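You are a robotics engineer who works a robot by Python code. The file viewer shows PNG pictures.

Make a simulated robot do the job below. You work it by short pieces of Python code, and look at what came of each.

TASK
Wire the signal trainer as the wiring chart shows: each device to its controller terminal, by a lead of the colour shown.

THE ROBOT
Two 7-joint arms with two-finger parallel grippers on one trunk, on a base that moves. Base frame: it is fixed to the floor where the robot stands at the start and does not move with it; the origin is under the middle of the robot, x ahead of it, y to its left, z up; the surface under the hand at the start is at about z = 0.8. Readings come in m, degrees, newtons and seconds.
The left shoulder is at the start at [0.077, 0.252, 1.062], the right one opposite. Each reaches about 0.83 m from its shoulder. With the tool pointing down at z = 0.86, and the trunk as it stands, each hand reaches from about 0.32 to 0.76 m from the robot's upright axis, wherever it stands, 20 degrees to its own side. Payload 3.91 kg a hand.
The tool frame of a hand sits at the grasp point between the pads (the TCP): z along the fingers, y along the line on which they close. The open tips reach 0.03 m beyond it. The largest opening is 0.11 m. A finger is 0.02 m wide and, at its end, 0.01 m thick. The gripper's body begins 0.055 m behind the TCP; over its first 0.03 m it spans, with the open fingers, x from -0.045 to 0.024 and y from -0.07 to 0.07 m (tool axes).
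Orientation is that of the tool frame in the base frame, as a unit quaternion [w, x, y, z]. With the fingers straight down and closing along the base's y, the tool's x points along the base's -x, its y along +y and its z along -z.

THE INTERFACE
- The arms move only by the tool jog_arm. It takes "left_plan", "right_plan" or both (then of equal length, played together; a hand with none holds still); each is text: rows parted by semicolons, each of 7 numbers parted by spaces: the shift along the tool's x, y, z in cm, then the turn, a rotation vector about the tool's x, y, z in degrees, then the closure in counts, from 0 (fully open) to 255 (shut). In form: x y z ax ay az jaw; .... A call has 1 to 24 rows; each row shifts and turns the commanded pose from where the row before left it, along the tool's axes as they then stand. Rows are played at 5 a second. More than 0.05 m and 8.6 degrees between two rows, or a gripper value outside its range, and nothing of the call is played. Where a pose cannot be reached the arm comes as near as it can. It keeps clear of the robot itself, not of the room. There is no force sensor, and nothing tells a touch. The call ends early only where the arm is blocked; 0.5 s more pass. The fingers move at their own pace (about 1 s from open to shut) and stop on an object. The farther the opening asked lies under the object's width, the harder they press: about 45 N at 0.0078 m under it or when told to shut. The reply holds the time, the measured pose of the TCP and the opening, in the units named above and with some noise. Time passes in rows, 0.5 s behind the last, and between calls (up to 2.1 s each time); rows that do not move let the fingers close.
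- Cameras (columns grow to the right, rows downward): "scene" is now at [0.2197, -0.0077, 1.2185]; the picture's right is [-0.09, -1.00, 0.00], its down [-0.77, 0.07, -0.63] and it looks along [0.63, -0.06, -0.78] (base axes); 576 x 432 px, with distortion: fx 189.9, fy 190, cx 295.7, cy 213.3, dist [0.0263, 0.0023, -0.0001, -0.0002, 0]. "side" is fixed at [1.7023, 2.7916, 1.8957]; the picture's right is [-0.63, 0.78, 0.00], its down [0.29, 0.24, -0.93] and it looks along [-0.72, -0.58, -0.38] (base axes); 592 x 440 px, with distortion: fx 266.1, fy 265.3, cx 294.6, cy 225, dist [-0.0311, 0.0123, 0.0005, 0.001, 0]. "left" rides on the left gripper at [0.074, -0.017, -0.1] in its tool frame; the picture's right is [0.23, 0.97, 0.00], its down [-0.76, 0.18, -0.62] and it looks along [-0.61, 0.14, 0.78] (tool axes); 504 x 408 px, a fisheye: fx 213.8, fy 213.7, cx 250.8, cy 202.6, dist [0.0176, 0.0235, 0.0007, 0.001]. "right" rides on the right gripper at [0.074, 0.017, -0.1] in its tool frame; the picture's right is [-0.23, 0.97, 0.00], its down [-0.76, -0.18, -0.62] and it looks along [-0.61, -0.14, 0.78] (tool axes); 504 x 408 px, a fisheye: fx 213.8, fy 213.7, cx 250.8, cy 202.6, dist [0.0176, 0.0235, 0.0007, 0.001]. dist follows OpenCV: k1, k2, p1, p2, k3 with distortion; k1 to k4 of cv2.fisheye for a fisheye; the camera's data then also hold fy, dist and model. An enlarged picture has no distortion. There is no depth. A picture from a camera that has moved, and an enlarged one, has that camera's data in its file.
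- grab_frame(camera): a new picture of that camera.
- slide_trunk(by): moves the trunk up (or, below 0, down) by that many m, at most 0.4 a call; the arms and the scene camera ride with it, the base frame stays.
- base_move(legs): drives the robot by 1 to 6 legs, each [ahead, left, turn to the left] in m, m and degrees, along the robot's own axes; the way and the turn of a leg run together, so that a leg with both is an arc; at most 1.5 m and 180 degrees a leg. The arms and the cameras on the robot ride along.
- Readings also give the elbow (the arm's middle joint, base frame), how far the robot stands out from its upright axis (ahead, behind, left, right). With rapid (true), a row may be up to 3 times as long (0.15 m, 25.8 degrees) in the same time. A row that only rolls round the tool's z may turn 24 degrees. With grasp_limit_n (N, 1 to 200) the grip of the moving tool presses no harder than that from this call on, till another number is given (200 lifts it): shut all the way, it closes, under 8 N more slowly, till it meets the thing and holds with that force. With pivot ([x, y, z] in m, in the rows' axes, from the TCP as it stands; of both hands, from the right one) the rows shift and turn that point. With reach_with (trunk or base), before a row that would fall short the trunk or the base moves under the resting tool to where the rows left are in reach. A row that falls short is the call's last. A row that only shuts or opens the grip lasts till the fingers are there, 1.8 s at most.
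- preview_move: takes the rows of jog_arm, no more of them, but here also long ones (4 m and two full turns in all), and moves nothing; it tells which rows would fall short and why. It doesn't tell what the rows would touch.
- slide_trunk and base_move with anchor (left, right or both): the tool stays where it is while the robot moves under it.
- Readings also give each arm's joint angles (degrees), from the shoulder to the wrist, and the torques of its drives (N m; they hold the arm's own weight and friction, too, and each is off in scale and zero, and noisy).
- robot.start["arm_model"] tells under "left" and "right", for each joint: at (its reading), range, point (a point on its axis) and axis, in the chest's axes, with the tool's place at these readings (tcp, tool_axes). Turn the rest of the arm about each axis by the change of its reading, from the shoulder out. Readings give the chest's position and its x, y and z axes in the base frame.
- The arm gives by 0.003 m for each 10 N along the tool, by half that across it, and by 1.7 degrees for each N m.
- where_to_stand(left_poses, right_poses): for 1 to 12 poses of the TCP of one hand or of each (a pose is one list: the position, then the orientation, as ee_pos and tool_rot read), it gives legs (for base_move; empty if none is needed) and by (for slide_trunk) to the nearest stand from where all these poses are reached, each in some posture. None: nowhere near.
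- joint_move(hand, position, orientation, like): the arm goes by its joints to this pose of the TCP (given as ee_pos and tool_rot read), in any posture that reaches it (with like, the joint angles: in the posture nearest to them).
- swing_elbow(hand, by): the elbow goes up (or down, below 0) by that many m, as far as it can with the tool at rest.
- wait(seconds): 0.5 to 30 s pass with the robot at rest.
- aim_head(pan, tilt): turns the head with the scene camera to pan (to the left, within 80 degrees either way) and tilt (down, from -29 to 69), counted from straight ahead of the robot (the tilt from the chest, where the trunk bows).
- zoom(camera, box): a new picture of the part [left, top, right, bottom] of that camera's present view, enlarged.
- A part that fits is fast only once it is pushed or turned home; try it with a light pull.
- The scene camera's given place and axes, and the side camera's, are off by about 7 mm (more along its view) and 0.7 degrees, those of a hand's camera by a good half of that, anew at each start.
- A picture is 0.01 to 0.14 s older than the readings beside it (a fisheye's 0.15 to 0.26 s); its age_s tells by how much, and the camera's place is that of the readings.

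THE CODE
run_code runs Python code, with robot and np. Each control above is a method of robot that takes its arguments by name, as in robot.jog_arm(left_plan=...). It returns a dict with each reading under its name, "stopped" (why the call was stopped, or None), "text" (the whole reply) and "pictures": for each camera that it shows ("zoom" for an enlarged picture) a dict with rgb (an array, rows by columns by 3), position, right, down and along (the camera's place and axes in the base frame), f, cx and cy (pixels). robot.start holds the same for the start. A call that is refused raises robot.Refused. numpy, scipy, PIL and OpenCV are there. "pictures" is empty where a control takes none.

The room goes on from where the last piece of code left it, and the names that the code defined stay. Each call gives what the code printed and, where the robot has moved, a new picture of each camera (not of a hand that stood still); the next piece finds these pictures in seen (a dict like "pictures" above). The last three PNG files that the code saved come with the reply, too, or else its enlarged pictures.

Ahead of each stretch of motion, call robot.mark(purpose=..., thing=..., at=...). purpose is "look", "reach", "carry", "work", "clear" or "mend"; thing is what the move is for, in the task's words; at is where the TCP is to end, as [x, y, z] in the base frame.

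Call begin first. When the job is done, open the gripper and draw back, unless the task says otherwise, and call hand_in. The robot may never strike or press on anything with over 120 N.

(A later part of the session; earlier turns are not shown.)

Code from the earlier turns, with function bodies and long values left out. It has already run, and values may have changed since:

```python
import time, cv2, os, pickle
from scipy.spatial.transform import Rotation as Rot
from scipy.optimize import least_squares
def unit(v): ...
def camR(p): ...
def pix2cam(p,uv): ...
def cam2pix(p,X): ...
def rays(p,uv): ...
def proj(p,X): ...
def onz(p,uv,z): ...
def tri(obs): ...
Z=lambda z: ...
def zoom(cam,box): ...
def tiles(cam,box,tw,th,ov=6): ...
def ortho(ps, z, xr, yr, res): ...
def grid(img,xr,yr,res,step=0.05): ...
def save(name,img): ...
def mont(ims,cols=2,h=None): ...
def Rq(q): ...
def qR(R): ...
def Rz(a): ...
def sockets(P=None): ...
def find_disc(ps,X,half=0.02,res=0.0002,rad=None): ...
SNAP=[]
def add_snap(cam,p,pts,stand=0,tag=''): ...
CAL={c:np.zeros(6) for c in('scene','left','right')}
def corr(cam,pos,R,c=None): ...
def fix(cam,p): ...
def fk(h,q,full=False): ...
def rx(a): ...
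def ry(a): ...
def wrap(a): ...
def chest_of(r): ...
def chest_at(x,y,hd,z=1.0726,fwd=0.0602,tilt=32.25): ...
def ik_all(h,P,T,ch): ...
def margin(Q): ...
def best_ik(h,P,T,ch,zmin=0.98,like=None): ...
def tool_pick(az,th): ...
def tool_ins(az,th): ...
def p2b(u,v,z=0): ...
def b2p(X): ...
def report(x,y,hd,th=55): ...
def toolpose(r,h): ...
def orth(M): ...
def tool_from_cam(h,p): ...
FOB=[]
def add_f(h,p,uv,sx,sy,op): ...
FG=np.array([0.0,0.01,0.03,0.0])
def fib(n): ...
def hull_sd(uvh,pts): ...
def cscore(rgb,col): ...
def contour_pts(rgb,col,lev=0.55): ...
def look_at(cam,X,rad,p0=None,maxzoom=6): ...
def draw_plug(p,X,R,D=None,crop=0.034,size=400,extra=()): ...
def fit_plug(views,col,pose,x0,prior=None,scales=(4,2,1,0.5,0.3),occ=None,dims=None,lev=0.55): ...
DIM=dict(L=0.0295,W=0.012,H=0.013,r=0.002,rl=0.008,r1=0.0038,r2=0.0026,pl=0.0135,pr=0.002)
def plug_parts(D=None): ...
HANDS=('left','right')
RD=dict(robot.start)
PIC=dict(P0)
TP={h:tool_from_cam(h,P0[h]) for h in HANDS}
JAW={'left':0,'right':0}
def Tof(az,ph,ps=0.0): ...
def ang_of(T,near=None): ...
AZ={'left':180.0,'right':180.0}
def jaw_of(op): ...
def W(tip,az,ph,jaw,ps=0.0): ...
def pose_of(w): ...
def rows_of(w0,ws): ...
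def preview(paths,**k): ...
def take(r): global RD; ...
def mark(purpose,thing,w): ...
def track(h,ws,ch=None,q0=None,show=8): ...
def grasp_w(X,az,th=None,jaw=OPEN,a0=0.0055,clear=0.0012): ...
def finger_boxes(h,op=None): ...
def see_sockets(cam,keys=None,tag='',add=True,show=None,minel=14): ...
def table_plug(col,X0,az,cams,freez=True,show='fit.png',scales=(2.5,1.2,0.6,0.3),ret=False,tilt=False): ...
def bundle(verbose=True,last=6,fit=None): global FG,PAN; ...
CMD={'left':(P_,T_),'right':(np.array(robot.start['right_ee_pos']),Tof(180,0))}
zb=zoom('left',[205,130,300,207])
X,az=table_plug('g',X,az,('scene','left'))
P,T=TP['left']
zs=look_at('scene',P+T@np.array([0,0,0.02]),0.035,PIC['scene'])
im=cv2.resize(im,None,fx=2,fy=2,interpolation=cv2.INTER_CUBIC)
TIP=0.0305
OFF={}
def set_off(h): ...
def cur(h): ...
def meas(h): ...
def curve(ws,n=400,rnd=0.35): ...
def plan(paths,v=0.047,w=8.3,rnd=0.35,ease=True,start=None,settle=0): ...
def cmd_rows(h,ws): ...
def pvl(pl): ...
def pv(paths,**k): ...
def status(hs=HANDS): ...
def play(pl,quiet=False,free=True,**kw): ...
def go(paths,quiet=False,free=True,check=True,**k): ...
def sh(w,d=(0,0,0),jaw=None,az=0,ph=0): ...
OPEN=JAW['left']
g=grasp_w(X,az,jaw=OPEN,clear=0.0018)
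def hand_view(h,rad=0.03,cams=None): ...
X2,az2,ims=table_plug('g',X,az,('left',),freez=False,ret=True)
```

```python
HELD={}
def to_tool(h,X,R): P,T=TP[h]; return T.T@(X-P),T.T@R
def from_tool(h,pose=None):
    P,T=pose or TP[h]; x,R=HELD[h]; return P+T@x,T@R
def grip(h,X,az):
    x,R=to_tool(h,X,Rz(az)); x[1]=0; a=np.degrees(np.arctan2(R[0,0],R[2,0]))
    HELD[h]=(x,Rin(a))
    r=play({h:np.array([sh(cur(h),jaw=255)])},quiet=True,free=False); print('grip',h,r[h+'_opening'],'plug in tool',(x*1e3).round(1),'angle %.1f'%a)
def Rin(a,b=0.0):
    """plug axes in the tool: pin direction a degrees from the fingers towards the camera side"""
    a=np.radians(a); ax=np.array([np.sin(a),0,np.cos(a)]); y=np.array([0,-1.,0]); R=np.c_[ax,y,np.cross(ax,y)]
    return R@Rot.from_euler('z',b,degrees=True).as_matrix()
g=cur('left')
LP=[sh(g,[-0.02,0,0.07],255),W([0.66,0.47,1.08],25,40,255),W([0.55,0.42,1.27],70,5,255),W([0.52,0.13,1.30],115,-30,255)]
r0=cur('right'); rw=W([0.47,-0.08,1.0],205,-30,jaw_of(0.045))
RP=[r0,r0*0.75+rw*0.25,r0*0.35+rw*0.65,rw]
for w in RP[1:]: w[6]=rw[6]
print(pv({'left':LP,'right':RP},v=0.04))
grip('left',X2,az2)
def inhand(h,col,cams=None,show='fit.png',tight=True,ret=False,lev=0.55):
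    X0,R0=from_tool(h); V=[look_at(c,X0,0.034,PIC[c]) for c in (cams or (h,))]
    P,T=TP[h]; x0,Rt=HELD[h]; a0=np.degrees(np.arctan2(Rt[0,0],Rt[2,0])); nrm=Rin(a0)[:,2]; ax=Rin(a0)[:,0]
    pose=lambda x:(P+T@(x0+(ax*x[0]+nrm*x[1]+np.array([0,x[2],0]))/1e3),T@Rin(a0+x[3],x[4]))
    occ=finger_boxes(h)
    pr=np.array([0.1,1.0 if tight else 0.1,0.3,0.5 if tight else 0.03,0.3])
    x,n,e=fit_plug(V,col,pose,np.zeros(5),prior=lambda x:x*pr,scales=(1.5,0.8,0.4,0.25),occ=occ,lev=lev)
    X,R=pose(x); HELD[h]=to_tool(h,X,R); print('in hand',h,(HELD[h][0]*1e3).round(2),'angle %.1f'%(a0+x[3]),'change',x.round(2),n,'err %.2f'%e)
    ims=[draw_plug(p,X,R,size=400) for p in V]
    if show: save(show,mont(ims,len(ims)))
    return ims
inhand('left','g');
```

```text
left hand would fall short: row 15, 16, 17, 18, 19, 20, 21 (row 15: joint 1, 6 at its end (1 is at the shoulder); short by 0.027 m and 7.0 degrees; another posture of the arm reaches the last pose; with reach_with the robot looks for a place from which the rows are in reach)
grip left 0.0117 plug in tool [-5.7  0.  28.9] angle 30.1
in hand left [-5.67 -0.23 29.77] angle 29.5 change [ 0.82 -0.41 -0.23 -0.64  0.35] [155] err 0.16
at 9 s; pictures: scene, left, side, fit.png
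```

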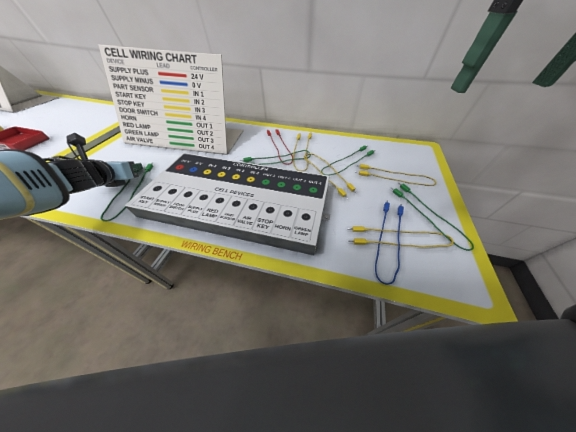

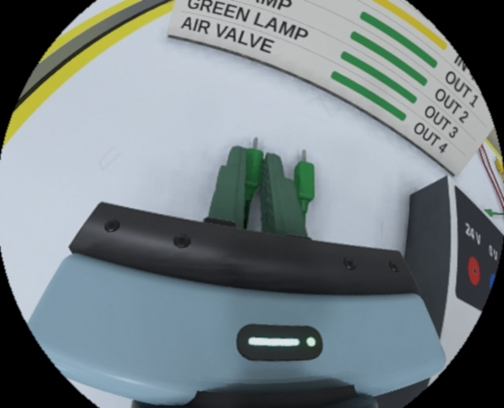

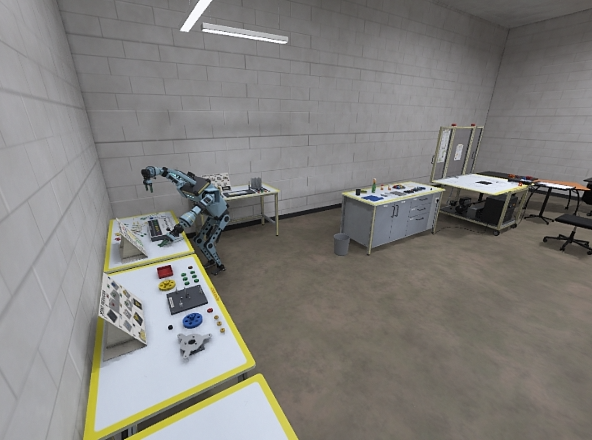

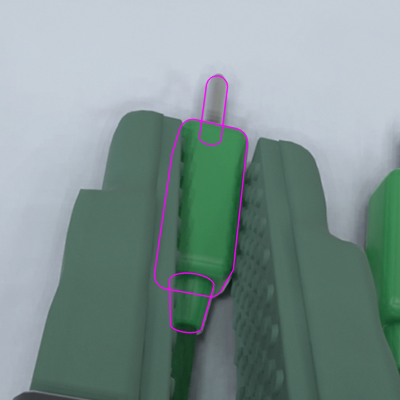

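```python
ch=chest_of(RD)
for tip in ([0.52,0.13,1.30],[0.58,0.10,1.30],[0.55,0.12,1.38],[0.48,0.08,1.24],[0.58,0.06,1.24]):
    print(tip)
    for ph in (70,50,30,0,-30):
        print('  ph',ph,[int(best_ik('left',*pose_of(W(tip,az,ph,0)),ch)[0]) for az in(-60,-30,0,30,60,90,120,150,180)])
```

```text
[0.52, 0.13, 1.3]
  ph 70 [39, 30, 12, -1, -8, -98, -99, -99, -99]
  ph 50 [23, 19, 7, -2, -7, -99, -99, -99, -99]
  ph 30 [9, 7, 2, -3, -7, -99, -99, -99, -99]
  ph 0 [-99, -99, -99, -99, -99, -99, -99, -99, -99]
  ph -30 [-99, -99, -99, -99, -99, 4, 9, 7, 2]
[0.58, 0.1, 1.3]
  ph 70 [40, 32, 17, 3, -10, -99, -99, -99, -99]
  ph 50 [24, 21, 11, 3, -98, -99, -99, -99, -99]
  ph 30 [9, 9, 6, 1, -99, -99, -99, -99, -99]
  ph 0 [-99, -99, -99, -99, -99, -99, -99, -99, -99]
  ph -30 [-99, -99, -99, -99, -99, -99, 9, 9, 6]
[0.55, 0.12, 1.38]
  ph 70 [30, 24, 11, 0, -98, -99, -99, -99, -99]
  ph 50 [14, 12, 4, -2, -99, -99, -99, -99, -99]
  ph 30 [-99, 0, -2, -99, -99, -99, -99, -99, -99]
  ph 0 [-99, -99, -99, -99, -99, -99, -99, -99, -99]
  ph -30 [-99, -99, -99, -99, -99, -99, -99, 0, -2]
[0.48, 0.08, 1.24]
  ph 70 [27, 17, 9, -2, -9, -98, -99, -99, -99]
  ph 50 [29, 21, 9, 0, -7, -98, -99, -99, -99]
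  ph 30 [15, 11, 5, -1, -5, -10, -99, -99, -99]
  ph 0 [-1, -1, -1, -1, -1, -1, -1, -1, -1]
  ph -30 [-99, -99, -99, -10, 6, 14, 15, 11, 5]
[0.58, 0.06, 1.24]
  ph 70 [46, 34, 17, 4, -98, -99, -99, -99, -99]
  ph 50 [31, 26, 14, 5, -98, -99, -99, -99, -99]
  ph 30 [16, 15, 10, 4, -99, -99, -99, -99, -99]
  ph 0 [-99, -99, -99, -99, -99, -99, -99, -99, -99]
  ph -30 [-99, -99, -99, -99, -99, 11, 16, 15, 10]
at 9 s; pictures: none, as the robot has not moved
```

```python
g=cur('left')
LP=[sh(g,[-0.02,0,0.07],255),W([0.72,0.46,1.10],-5,62,255),W([0.65,0.42,1.37],-12,68,255),W([0.60,0.08,1.42],-40,70,255)]
r0=cur('right'); rw=W([0.49,0.0,0.99],215,-30,jaw_of(0.045))
RP=[r0.copy(),r0*0.75+rw*0.25,r0*0.4+rw*0.6,rw]
for w in RP[1:]: w[6]=rw[6]
mark('carry','green lead',LP[-1])
go({'left':LP,'right':RP},v=0.044,settle=0)
```

```text
Traceback (most recent call last):
  File "code28", line 8, in <module>
    go({'left':LP,'right':RP},v=0.044,settle=0)
    ~~^^^^^^^^^^^^^^^^^^^^^^^^^^^^^^^^^^^^^^^^^
  File "code25", line 70, in go
    if 'every row' not in t: raise RuntimeError(t)
                             ^^^^^^^^^^^^^^^^^^^^^
RuntimeError: right hand would fall short: row 18, 19, 20, 21, 22 (row 18: joint 2 at its end (1 is at the shoulder); short by 0.013 m and 2.0 degrees; another posture of the arm reaches the last pose; with reach_with the robot looks for a place from which the rows are in reach)
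at 9 s; pictures: scene, side
```

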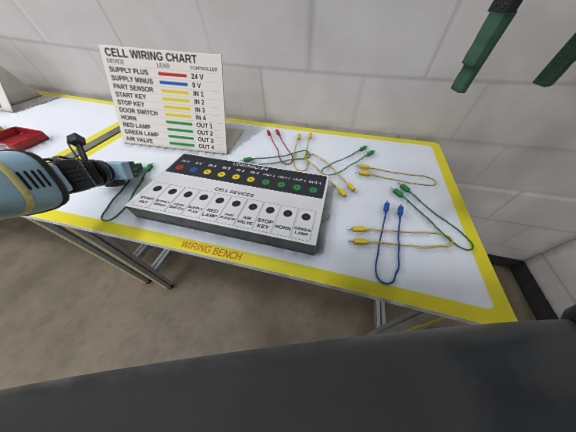

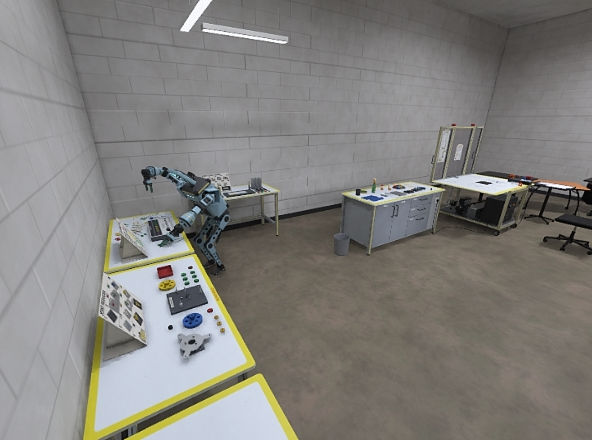

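```python
mark('carry','green lead',LP[-1])
go({'left':LP},v=0.044)
a=zoom('side',[125,140,215,250]); save('side.png',a['rgb'])
```

```text
left tip [0.6017 0.0817 1.4208] ang [-40.01  69.99   0.53] open 0.0117 q [157, 25, -61, 67, -89, 72, 13] elbow z 1.2541
t 17.1 chest [0.06, 0.0, 1.0747] base [0.0008, 0.0006, 0.1]
left miss mm [1.7 1.7 0.8] deg [-0.01 -0.01  0.53] off [-0.4  1.8 -0.6]
at 19 s; pictures: scene, left, side, side.png
```

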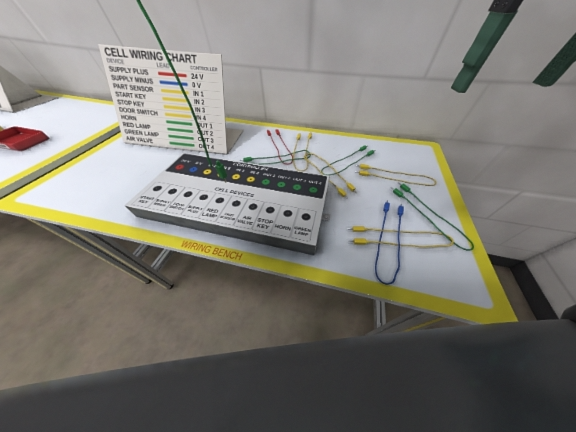

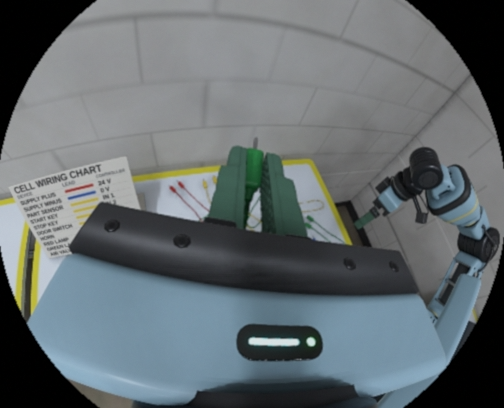

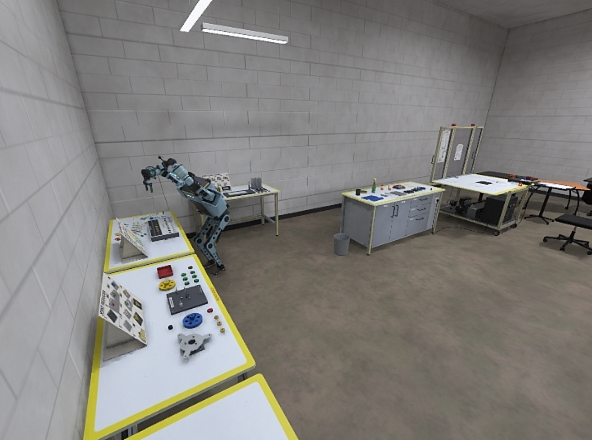

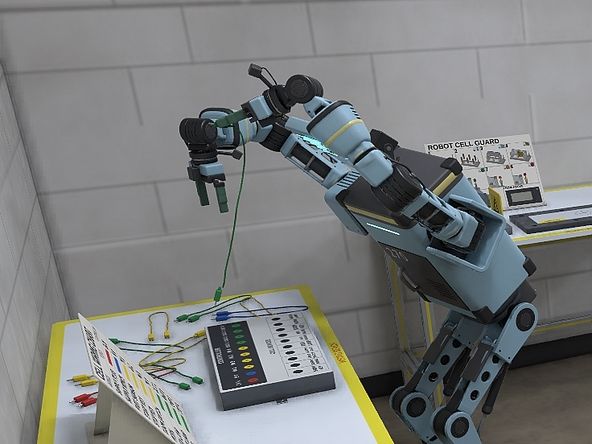

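```python
def jmove(h,w,like=None):
    P,T=pose_of(w); k={} if like is None else {'like':[round(float(x),1) for x in like]}
    r=robot.joint_move(hand=h,position=[round(float(x),5) for x in P],orientation=qR(T),**k)
    if r['stopped']: print('STOPPED',r['text'])
    AZ[h]=w[3]; CMD[h]=(P,T); take(r); set_off(h); status([h]); print('miss',((meas(h)[:3]-w[:3])*1e3).round(1),(meas(h)[3:6]-w[3:6]).round(2)); return r
def postures(h,w,ch=None,step=4):
    Q,E=ik_all(h,*pose_of(w),ch or chest_of(RD)); m=margin(Q); ok=np.nonzero(m>3)[0]
    for i in ok[::step]: print('  ',Q[i].round().astype(int).tolist(),E[i].round(2),int(m[i]))
rw=W([0.49,-0.02,0.985],215,-30,0)
postures('right',rw,step=3)
SK=sockets()
print('C9'); postures('right',W(SK['C9']+[0,0,0.02],215,-30,0),step=3)
```

```text
[164, 25, -115, 118, 96, -51, 57] [ 0.32 -0.37  1.27] 5
   [154, 28, -104, 118, 90, -61, 58] [ 0.34 -0.38  1.22] 16
   [143, 29, -92, 118, 85, -72, 58] [ 0.36 -0.39  1.17] 25
   [131, 29, -79, 118, 80, -82, 56] [ 0.38 -0.39  1.12] 25
   [121, 26, -68, 118, 74, -93, 54] [ 0.39 -0.37  1.07] 22
   [111, 21, -57, 118, 68, -103, 50] [ 0.39 -0.35  1.02] 12
   [164, 25, -115, 118, -84, 51, -123] [ 0.32 -0.37  1.27] 5
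   [154, 28, -104, 118, -90, 61, -122] [ 0.34 -0.38  1.22] 16
   [143, 29, -92, 118, -95, 72, -122] [ 0.36 -0.39  1.17] 25
   [131, 29, -79, 118, -100, 82, -124] [ 0.38 -0.39  1.12] 25
   [121, 26, -68, 118, -106, 93, -126] [ 0.39 -0.37  1.07] 22
   [111, 21, -57, 118, -112, 103, -130] [ 0.39 -0.35  1.02] 12
C9
   [159, 20, -141, 105, 97, -26, 42] [ 0.35 -0.35  1.24] 5
   [152, 27, -131, 105, 89, -35, 43] [ 0.35 -0.38  1.2 ] 16
   [143, 32, -119, 105, 83, -45, 42] [ 0.36 -0.41  1.16] 26
   [133, 36, -105, 105, 78, -55, 40] [ 0.36 -0.42  1.11] 36
   [122, 37, -91, 105, 72, -64, 37] [ 0.36 -0.43  1.06] 39
   [111, 36, -76, 105, 67, -74, 33] [ 0.36 -0.42  1.01] 39
   [100, 33, -63, 105, 61, -83, 29] [ 0.36 -0.41  0.97] 32
   [92, 27, -51, 105, 54, -91, 24] [ 0.35 -0.39  0.93] 24
   [84, 21, -40, 105, 47, -98, 17] [ 0.34 -0.35  0.89] 16
   [79, 14, -30, 105, 38, -105, 10] [ 0.33 -0.32  0.86] 9
   [75, 5, -22, 105, 29, -111, 1] [ 0.32 -0.27  0.84] 4
   [155, 25, -134, 105, -89, 32, -137] [ 0.35 -0.37  1.21] 12
   [147, 31, -123, 105, -95, 42, -137] [ 0.36 -0.4   1.17] 23
   [137, 35, -110, 105, -101, 52, -139] [ 0.36 -0.42  1.13] 32
   [126, 37, -96, 105, -106, 61, -142] [ 0.36 -0.43  1.08] 30
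   [114, 36, -81, 105, -112, 71, -145] [ 0.36 -0.43  1.03] 26
   [104, 34, -67, 105, -117, 80, -149] [ 0.36 -0.41  0.98] 22
   [94, 29, -54, 105, -124, 88, -154] [ 0.35 -0.39  0.94] 17
   [87, 23, -43, 105, -131, 96, -160] [ 0.35 -0.36  0.9 ] 11
   [81, 16, -33, 105, -139, 103, -167] [ 0.34 -0.33  0.87] 4
   [-58, 143, 89, 105, 72, -64, 37] [ 0.36 -0.43  1.06] 3
   [-54, 143, 84, 105, -106, 61, -142] [ 0.36 -0.43  1.08] 3
at 19 s; pictures: none, as the robot has not moved
```

```python
mark('reach','hanging plug of the green lead',rw)
jmove('right',rw,like=[140,29,-88,118,84,-75,57])
def both(X,rad=0.07,cams=('scene','right')): return [look_at(c,np.array(X),rad,PIC[c]) for c in cams]
seq=[]
for i in range(4):
    V=both([0.56,0.12,0.96]); seq.append(V)
save('sw.png',mont([cv2.resize(v['rgb'],(400,int(400*v['rgb'].shape[0]/v['rgb'].shape[1]))) for V in seq for v in V],4))
```

```text
right tip [ 0.4912 -0.0204  0.985 ] ang [214.89 -29.99  -0.18] open 0.1097 q [137, 29, -85, 118, 82, -77, 57] elbow z 1.1449
t 25.4 chest [0.0607, 0.0002, 1.077] base [0.0008, 0.0006, 0.1]
miss [ 1.2 -0.4  0. ] [-0.11  0.01 -0.18]
at 30 s; pictures: scene, right, side, sw.png
```

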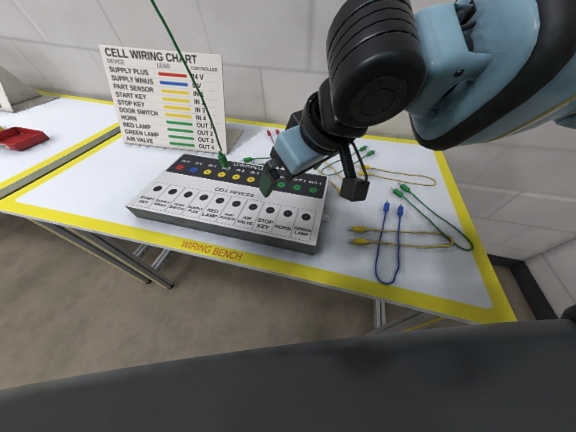

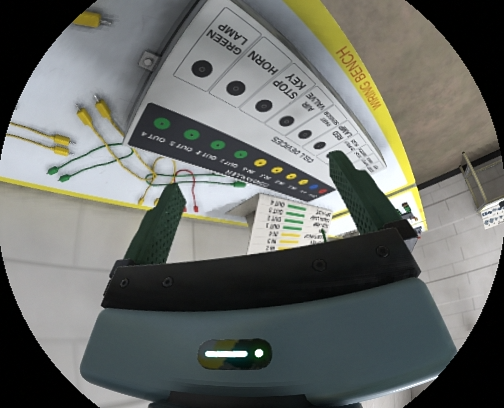

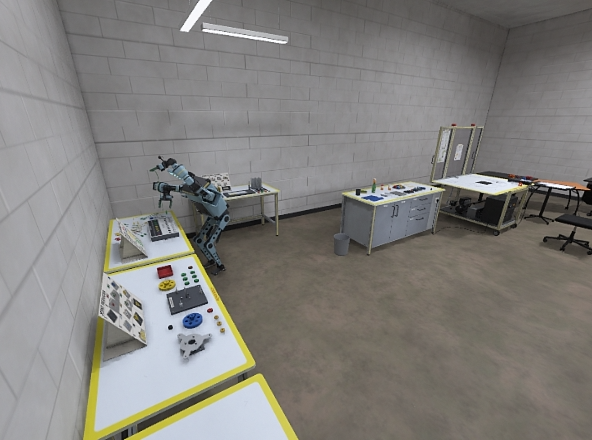

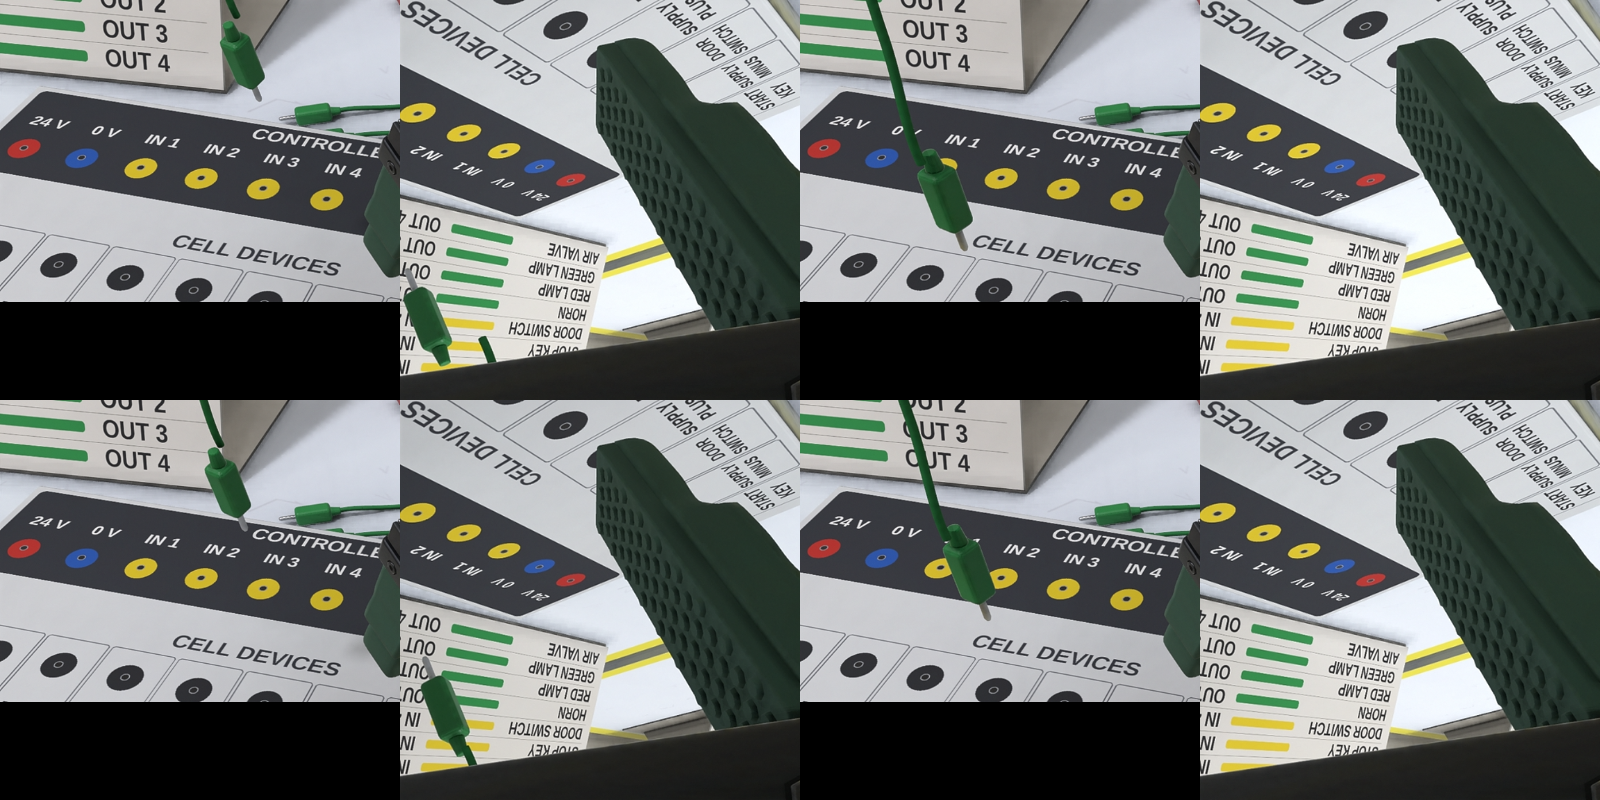

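```python
PIC['right']=robot.grab_frame(camera='right')['pictures']['right']; TP['right']=tool_from_cam('right',PIC['right']); set_off('right')
see_sockets('right',tag='wait1',show='s.png'); bundle(last=7)
PIC['scene']=robot.grab_frame(camera='scene')['pictures']['scene']
seq=[]
for i in range(4):
    V=both([0.555,0.125,1.0],0.05); seq.append(V)
save('sw.png',mont([cv2.resize(v['rgb'],(300,int(300*v['rgb'].shape[0]/v['rgb'].shape[1]))) for V in seq for v in V],4))
```

```text
right sees 16 sockets, mean offset mm [1.   1.34] spread [0.09 0.26]
panel [0.617  0.1253 0.8493] -19.401 0.04692 0.09985 sd mm [0.37 0.29 0.65] finger [-1.01  9.85 31.73  1.03]
scene rot [0.27 0.38 0.12] shift mm [-5.57  8.2  -5.89] sd [0.06 0.07 0.06] [0.7 0.7 0.9]
left rot [-0.89 -0.26 -0.37] shift mm [-1.26  2.68  6.13] sd [0.1  0.08 0.06] [0.3 0.5 0.7]
right rot [ 0.12  0.1  -0.15] shift mm [-1.36 -4.53 -0.79] sd [0.05 0.06 0.05] [0.2 0.4 0.7]
  scene start 20 rms mm 0.06 [0. 0. 0.] [ 0. -0.  0.]
  right start 19 rms mm 0.16 [ 0.01  0.   -0.01] [ 0.1 -0.2  0.1]
  left start 18 rms mm 0.13 [ 0.04 -0.01 -0.04] [0.2 0.6 0.1]
  left mid 7 rms mm 0.16 [-0.01  0.03  0.07] [-0.2 -0.1 -0.4]
  scene s1 20 rms mm 0.05 [-0. -0. -0.] [-0.  0. -0.]
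  left preGA 2 rms mm 0.14 [-0.02 -0.   -0.  ] [ 0.1 -0.1  0.3]
  right wait1 16 rms mm 0.09 [-0.   -0.01 -0.01] [-0.1 -0.1 -0.1]
  fingers mm [0.2  0.22 0.07 0.43 0.07 0.25 0.18 0.34 0.11 0.04 0.54]
at 41 s; pictures: s.png, sw.png
```

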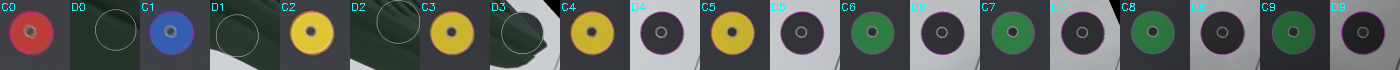

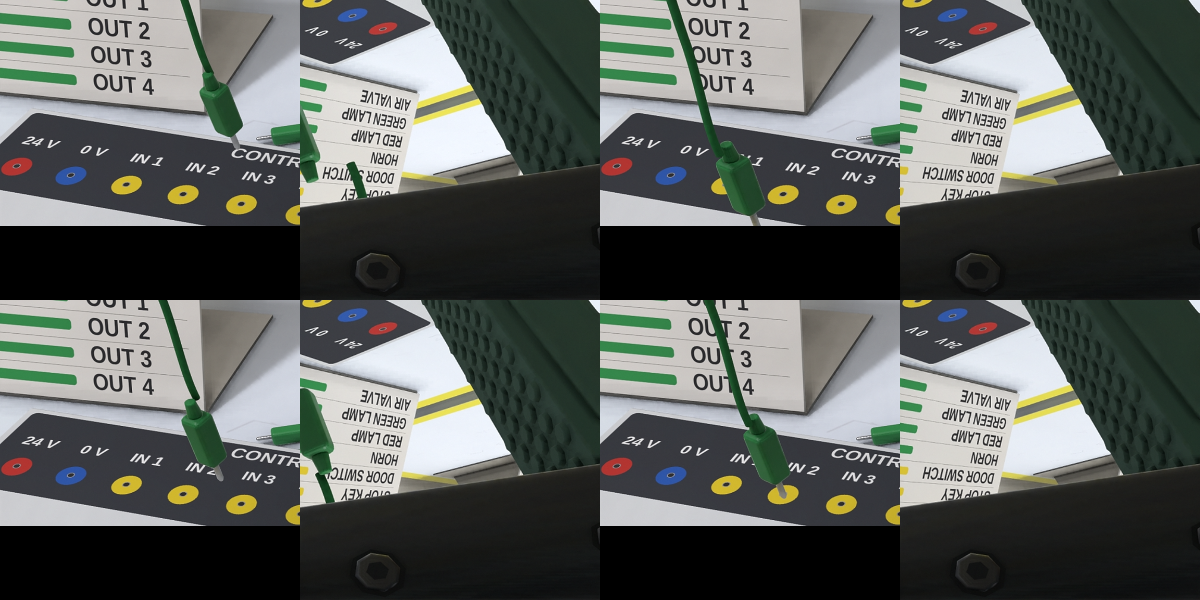

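```python
def green_blob(p,col,near,rad=70,minw=9):
    """centre of the thick part (plug body) of that colour near a pixel"""
    m=(cscore(p['rgb'],col)>0.55).astype(np.uint8); k=cv2.getStructuringElement(cv2.MORPH_ELLIPSE,(minw,minw)); m=cv2.morphologyEx(m,cv2.MORPH_OPEN,k)
    n,lab,st,cen=cv2.connectedComponentsWithStats(m); c=[(np.linalg.norm(cen[i]-near),i) for i in range(1,n) if st[i,4]>minw*minw]
    if not c: return None
    d,i=min(c); return cen[i] if d<rad else None
ims=[]
for i in range(3):
    s=look_at('side',np.array([0.56,0.12,1.0]),0.1); ims.append(s['rgb'])
    q=look_at('scene',np.array([0.56,0.12,1.0]),0.06,PIC['scene']); ims.append(q['rgb'])
    print(proj(s,[[0.56,0.12,1.0],[0.56,0.12,0.95],[0.6,0.12,1.0]]).round().tolist(),proj(q,[[0.56,0.12,1.0],[0.56,0.12,0.95],[0.6,0.12,1.0]]).round().tolist())
save('sw.png',mont(ims,2))
```

```text
Traceback (most recent call last):
  File "code33", line 10, in <module>
    s=look_at('side',np.array([0.56,0.12,1.0]),0.1); ims.append(s['rgb'])
  File "code13", line 78, in look_at
    uv=proj(fix(cam,p0),X+SPH*rad); W,H=SZ[cam]; c=(uv.min(0)+uv.max(0))/2
            ~~~^^^^^^^^
  File "code9", line 12, in fix
    pos,R=corr(cam,np.array(p['position'],float),camR(p)); q=dict(p); q.update(position=pos,right=R[:,0],down=R[:,1],along=R[:,2]); return q
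          ~~~~^^^^^^^^^^^^^^^^^^^^^^^^^^^^^^^^^^^^^^^^^^^
  File "code9", line 9, in corr
    c=CAL[cam] if c is None else c
      ~~~^^^^^
KeyError: 'side'
at 44 s; pictures: none, as the robot has not moved
```

```python
CAL['side']=np.zeros(6); PIC['side']=robot.start['pictures']['side']
ims=[]
for i in range(2):
    s=look_at('side',np.array([0.56,0.12,0.95]),0.1,PIC['side']); ims.append(s['rgb'])
    q=look_at('scene',np.array([0.56,0.12,1.0]),0.06,PIC['scene']); ims.append(q['rgb'])
print(proj(s,[[0.56,0.12,1.0],[0.56,0.12,0.95],[0.6,0.12,1.0]]).round().tolist(),proj(q,[[0.56,0.12,1.0],[0.56,0.12,0.95],[0.6,0.12,1.0]]).round().tolist())
K=sockets(); im=ims[0].copy()
for uv in proj(s,list(K.values())): cv2.drawMarker(im,(int(uv[0]),int(uv[1])),(255,0,255),cv2.MARKER_CROSS,7,1)
ims[0]=im
save('sw.png',mont(ims,2))
```

```text
[[292.0, 180.0], [301.0, 226.0], [253.0, 190.0]] [[302.0, 228.0], [348.0, 358.0], [321.0, 157.0]]
at 47 s; pictures: sw.png
```

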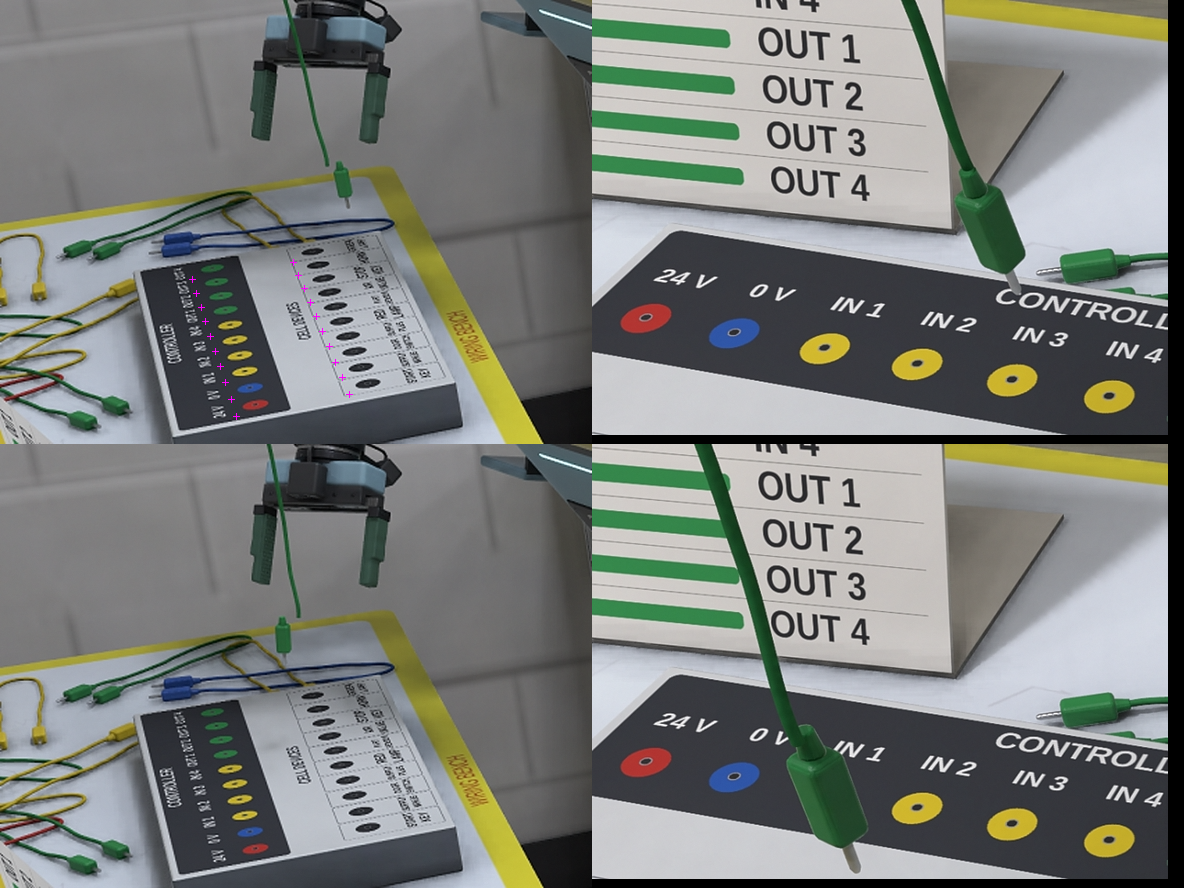

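```python
l0=cur('left'); r0=cur('right')
l1=sh(l0,[0.038,-0.042,-0.085]); l2=sh(l1,[0,0,-0.03])
r1=W([0.545,0.035,0.925],215,-30,jaw_of(0.05))
mark('work','green lead: still its hanging plug',l2)
A=plan({'left':[l1],'right':[r1]},v=0.017,ease=False)
Ls=list(A['left'])+[sh(l1,[0,0,-z]) for z in (0.012,0.022,0.030,0.030,0.030,0.026,0.022,0.019,0.016,0.013,0.008,0.0,-0.012)]
Rs=list(A['right'])+[r1]*(len(Ls)-len(A['right']))
pl={'left':np.array(Ls),'right':np.array(Rs)}; t=pvl(pl); print(len(Ls),t)
if 'every row' in t:
    play(pl)
    seq=[both([0.60,0.078,0.905],0.05) for i in range(4)]
    save('sw.png',mont([cv2.resize(v['rgb'],(300,int(300*v['rgb'].shape[0]/v['rgb'].shape[1]))) for V in seq for v in V],4))
```

```text
20 every row is in reach
left tip [0.6397 0.039  1.3482] ang [-40.    70.1    0.48] open 0.0117 q [149, 24, -64, 75, -96, 64, 19] elbow z 1.2165
right tip [0.5453 0.0366 0.9252] ang [215.15 -30.04   0.09] open 0.0496 q [131, 19, -91, 104, 74, -71, 54] elbow z 1.1124
t 52.3 chest [0.0596, -0.0001, 1.0758] base [0.0008, 0.0006, 0.1]
left miss mm [ 0.  -0.7  0.4] deg [ 0.01  0.11 -0.05] off [-0.4  2.4 -0.9]
right miss mm [0.3 1.6 0.2] deg [ 0.15 -0.04  0.09] off [-1.5 -1.1 -0.2]
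at 52 s; pictures: scene, right, left, side, sw.png
```

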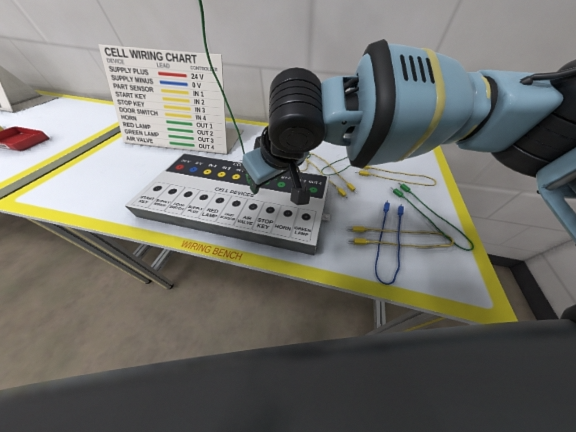

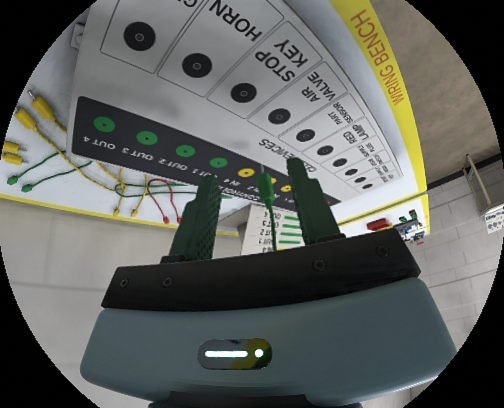

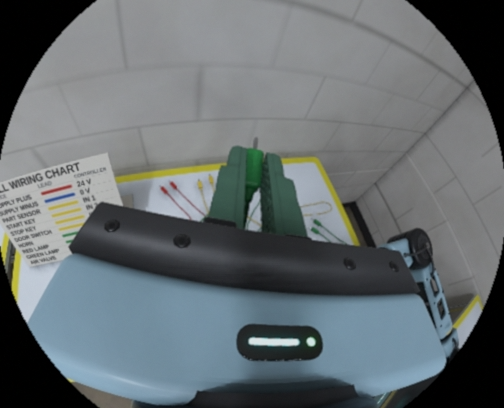

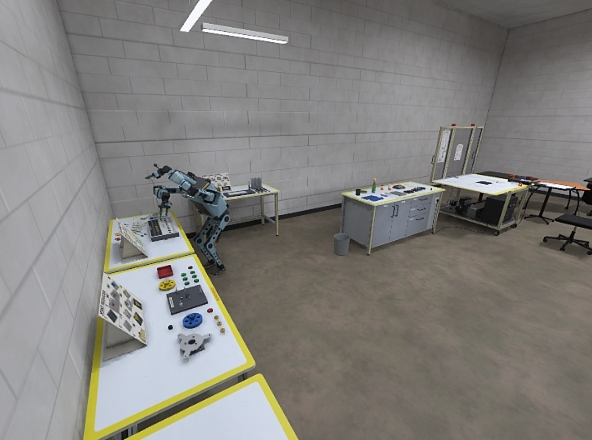

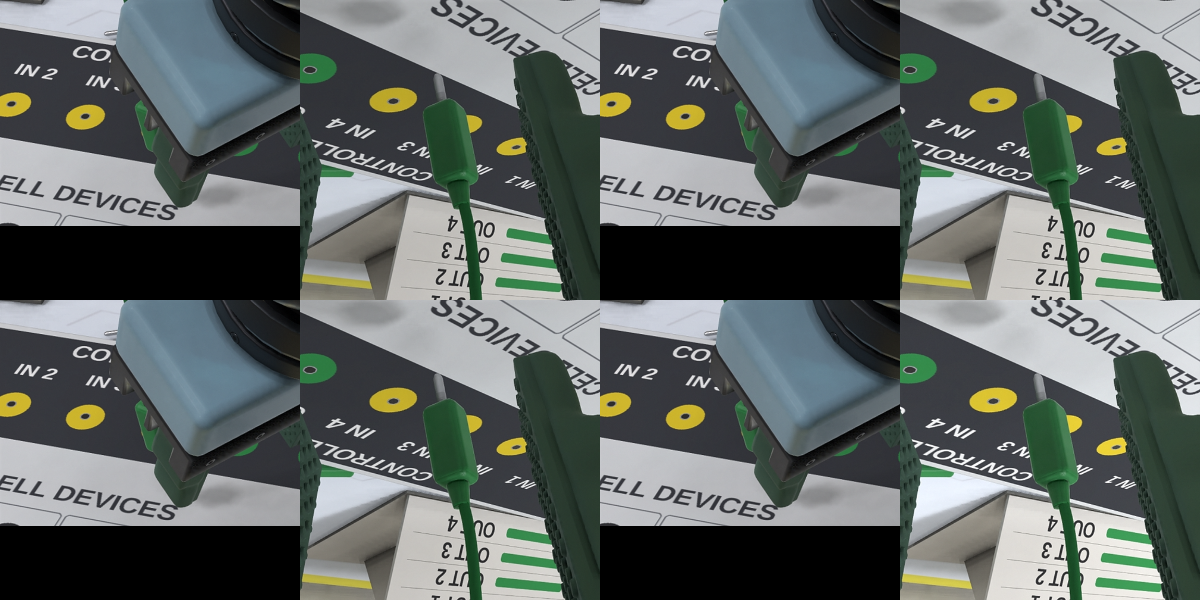

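```python
def cal_side():
    p0=PIC['side']; K=sockets(); obs=[]
    for it,guess in enumerate((None,)):
        z=zoom('side',[132,208,190,252]); 
    return z
zs=cal_side(); 
# first guess from the picture offset, then the discs
def side_fit(obs):
    f=least_squares(lambda c:np.r_[np.concatenate([np.cross(X-corr('side',PIC['side']['position'],camR(PIC['side']),c)[0],corr('side',PIC['side']['position'],camR(PIC['side']),c)[1]@d) for X,d in obs])/0.0005,c[:3]/0.012,c[3:]/0.007],np.zeros(6),x_scale=1e-3,loss='soft_l1')
    CAL['side']=f.x; return f
K=sockets()
side_fit([(K['D0'],pix2cam(s,(368,384))[0]),(K['C0'],pix2cam(s,(256,404))[0]),(K['C9'],pix2cam(s,(212,268))[0]),(K['D9'],pix2cam(s,(313,251))[0])])
q=fix('side',zs); obs=[]
for k,X in K.items():
    Wp,r,inl,im,c=find_disc([q],X,half=0.018)
    if inl>0.35 and abs(r-0.0111)<0.001: obs.append((X,unit((Wp-q['position'])@camR(q))))
f=side_fit(obs); print(len(obs),np.degrees(f.x[:3]),f.x[3:]*1e3,np.sqrt(np.mean(f.fun**2))*0.5)
RV=np.array([[0,0,1.],[0,1,0],[-1,0,0]])     # pin down
def hang_plug(col,X0,cams,show='fit.png',occ=True,yaws=(0,30,60)):
    X0=np.array(X0,float); V=[look_at(c,X0,0.045 if c!='side' else 0.07,PIC[c]) for c in cams]; best=None
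    O=[o for o in finger_boxes('left')+finger_boxes('right') if np.linalg.norm(o.mean(0)-X0)<0.15] if occ else None
    # start from the blobs
    ob=[]
    for p in V:
        k=1e3*np.linalg.norm(X0-p['position'])/p['f']; c=green_blob(p,col,proj(p,X0)[0],rad=35/k,minw=max(5,int(8/k)))
        if c is not None: ob.append((p,c))
    if ob:
        f=least_squares(lambda X:np.r_[np.concatenate([np.cross(X-p['position'],rays(p,c)[0]) for p,c in ob]),0.15*(X-X0)],X0,x_scale=1e-3); X0=f.x
    for y0 in yaws:
        pose=lambda x:(X0+x[:3]/1e3,Rot.from_euler('zxy',[y0+x[3],x[4],x[5]],degrees=True).as_matrix()@RV)
        x,n,e=fit_plug(V,col,pose,np.zeros(6),prior=lambda x:x*np.array([0.02,0.02,0.02,0.005,0.03,0.03]),scales=(2.5,1.2,0.6,0.3),occ=O)
        sc=e/np.sqrt(sum(n))
        if best is None or sc<best[0]: best=(sc,pose(x),y0+x[3],x,n,e)
    sc,(X,R),yaw,x,n,e=best; print('hanging',X,'yaw %.0f'%(yaw%90),'tilt',x[4:].round(1),'axis',R[:,0].round(3),n,'err %.2f'%e)
    if show: save(show,mont([draw_plug(p,X,R,size=330) for p in V],len(V)))
    return X,R,yaw%90
Xh,Rh,yh=hang_plug('g',[0.60,0.078,0.905],('right','side'))
```

```text
20 [-0.0257 -0.3204 -0.3652] [ 0.2174  1.6642 -0.629 ] 0.06734610720932152
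hanging [0.5937 0.0757 0.9049] yaw 57 tilt [-0.7 -2.6] axis [ 0.046 -0.013 -0.999] [270, 93] err 0.14
at 52 s; pictures: fit.png
```

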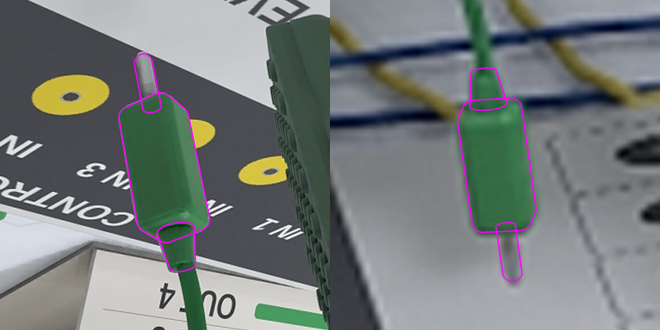

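```python
def hang_w(X,az,jaw,lean=32,xt=(-0.0025,0,0.0265)):
    T=Tof(az,-lean); P=X-T@np.array(xt); return W(P+TIP*T[:,2],az,-lean,jaw)
def grip_hang(h,X,R):
    x,Rt=to_tool(h,X,R); x[1]=0; a=np.degrees(np.arctan2(Rt[0,0],Rt[2,0])); HELD[h]=(x,Rin(a))
    r=play({h:np.array([sh(cur(h),jaw=255)]*2)},quiet=True,free=True); print('grip',h,r[h+'_opening'],'plug in tool',(x*1e3).round(1),'angle %.1f'%a)
gw=hang_w(Xh,232,jaw_of(0.034)); d=Rz(232)@np.array([1,0,0.])
mark('reach','hanging plug of the green lead',gw)
go({'right':[sh(gw,d*0.025),gw]},v=0.02,settle=1)
Xh,Rh,yh=hang_plug('g',Xh,('right','side'))
print(to_tool('right',Xh,Rh)[0]*1e3)
```

```text
right tip [0.5942 0.0735 0.9007] ang [231.89 -31.92   0.07] open 0.0348 q [125, 14, -90, 88, 80, -62, 25] elbow z 1.0779
t 53.9 chest [0.0595, -0.0002, 1.0758] base [0.0008, 0.0006, 0.1]
right miss mm [ 0.6 -2.2  0.5] deg [-0.11  0.08  0.07] off [-2.1  1.  -0.8]
hanging [0.5929 0.0762 0.905 ] yaw 51 tilt [ 2.2 -5.6] axis [ 0.098  0.039 -0.994] [478, 77] err 0.17
[-3.4114  2.7496 27.5337]
at 54 s; pictures: scene, right, side, fit.png
```

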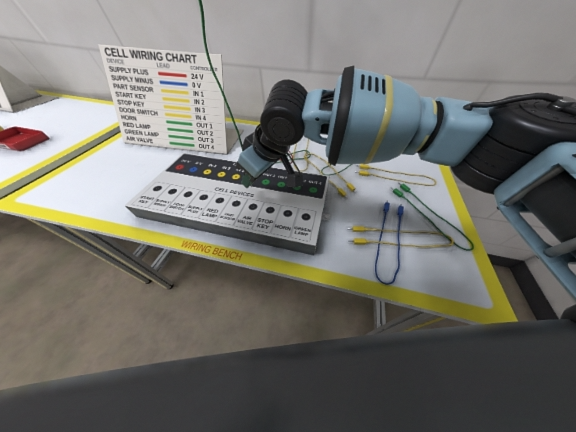

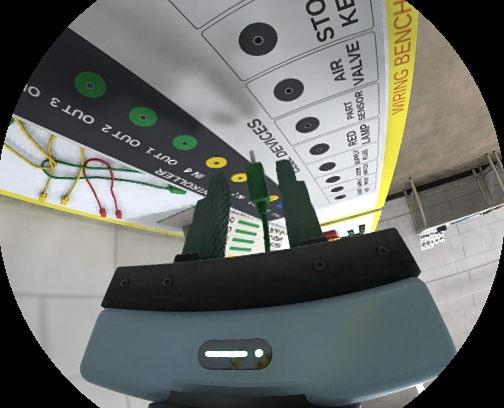

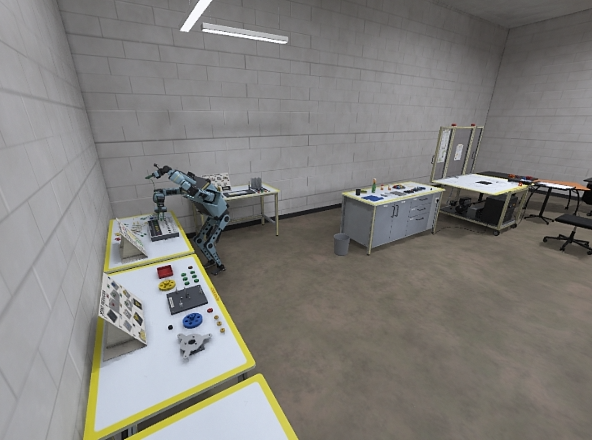

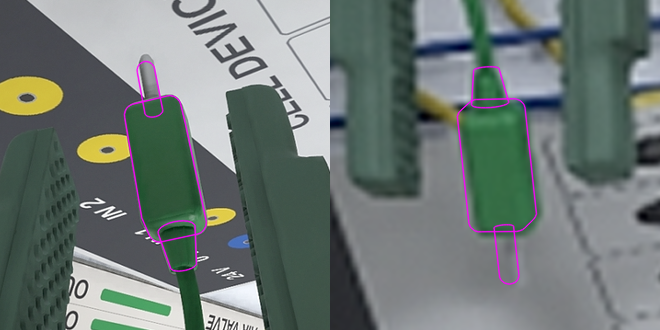

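```python
grip_hang('right',np.array([0.5935,0.0759,0.905]),Rot.from_euler('zxy',[55,0,-3],degrees=True).as_matrix()@RV)
def tip_of(X,R): return X+R[:,0]*(DIM['L']/2+DIM['pl'])
def ins_w(h,S,az,height,jaw=255):
    """hand pose that has the held plug upright, its pin tip that high over the point S"""
    x,Rt=HELD[h]; ax=Rt[:,0]; a=np.degrees(np.arctan2(ax[0],ax[2])); T=Tof(az,-a)
    v=T@ax; corr_=Rot.align_vectors([[0,0,-1]],[v])[0].as_matrix(); T=corr_@T
    P=S+[0,0,height]-T@tip_of(x,Rt); return np.r_[P+TIP*T[:,2],ang_of(T,az),jaw]
K=sockets()
wr=ins_w('right',K['C9'],235,0.012); wl=ins_w('left',K['D6'],110,0.012)
l0=cur('left'); r0=cur('right')
LP=[W([0.68,0.04,1.20],-15,45,255),W([0.67,0.03,1.05],45,5,255),W([0.60,0.05,0.94],100,-25,255),wl]
RP=[sh(r0*0.5+wr*0.5,[0,0,0.02]),sh(wr,[0,0,0.02]),sh(wr,[0,0,0.01]),wr]
pl=plan({'left':LP,'right':RP}); print(len(pl['left']),pvl(pl)); track('left',pl['left'])
inhand('right','g',tight=False);
```

```text
grip right 0.0116 plug in tool [-3.5  0.  27.6] angle 30.1
24 left hand would fall short: row 12, 13, 14, 15 (row 12: the arm would meet the robot's body; short by 0.016 m and 8.0 degrees; another posture of the arm reaches the last pose; with reach_with the robot looks for a place from which the rows are in reach)
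    ([150, 24, -67, 75, -97, 65, 23], [0.35, 0.36, 1.22], 20, 4)
    ([151, 17, -79, 72, -100, 77, 38], [0.36, 0.32, 1.23], 19, 8)
    ([148, 7, -81, 59, -102, 91, 50], [0.37, 0.26, 1.22], 21, 8)
    ([146, -6, -85, 36, -98, 100, 59], [0.37, 0.19, 1.2], 14, 10)
    None
    ([138, -9, -85, 20, -83, 106, 91], [0.39, 0.17, 1.16], 9, 35)
    ([134, 12, -87, 57, -72, 92, 127], [0.4, 0.29, 1.13], 23, 16)
    ([128, 30, -89, 87, -75, 71, 158], [0.38, 0.39, 1.1], 14, 18)
    ([127, 41, -94, 105, -84, 59, 174], [0.35, 0.45, 1.09], -1, 10)
in hand right [-3.71 -0.03 29.77] angle 22.6 change [ 1.75 -1.27 -0.03 -7.45  0.97] [169] err 0.16
at 55 s; pictures: scene, right, side, fit.png
```

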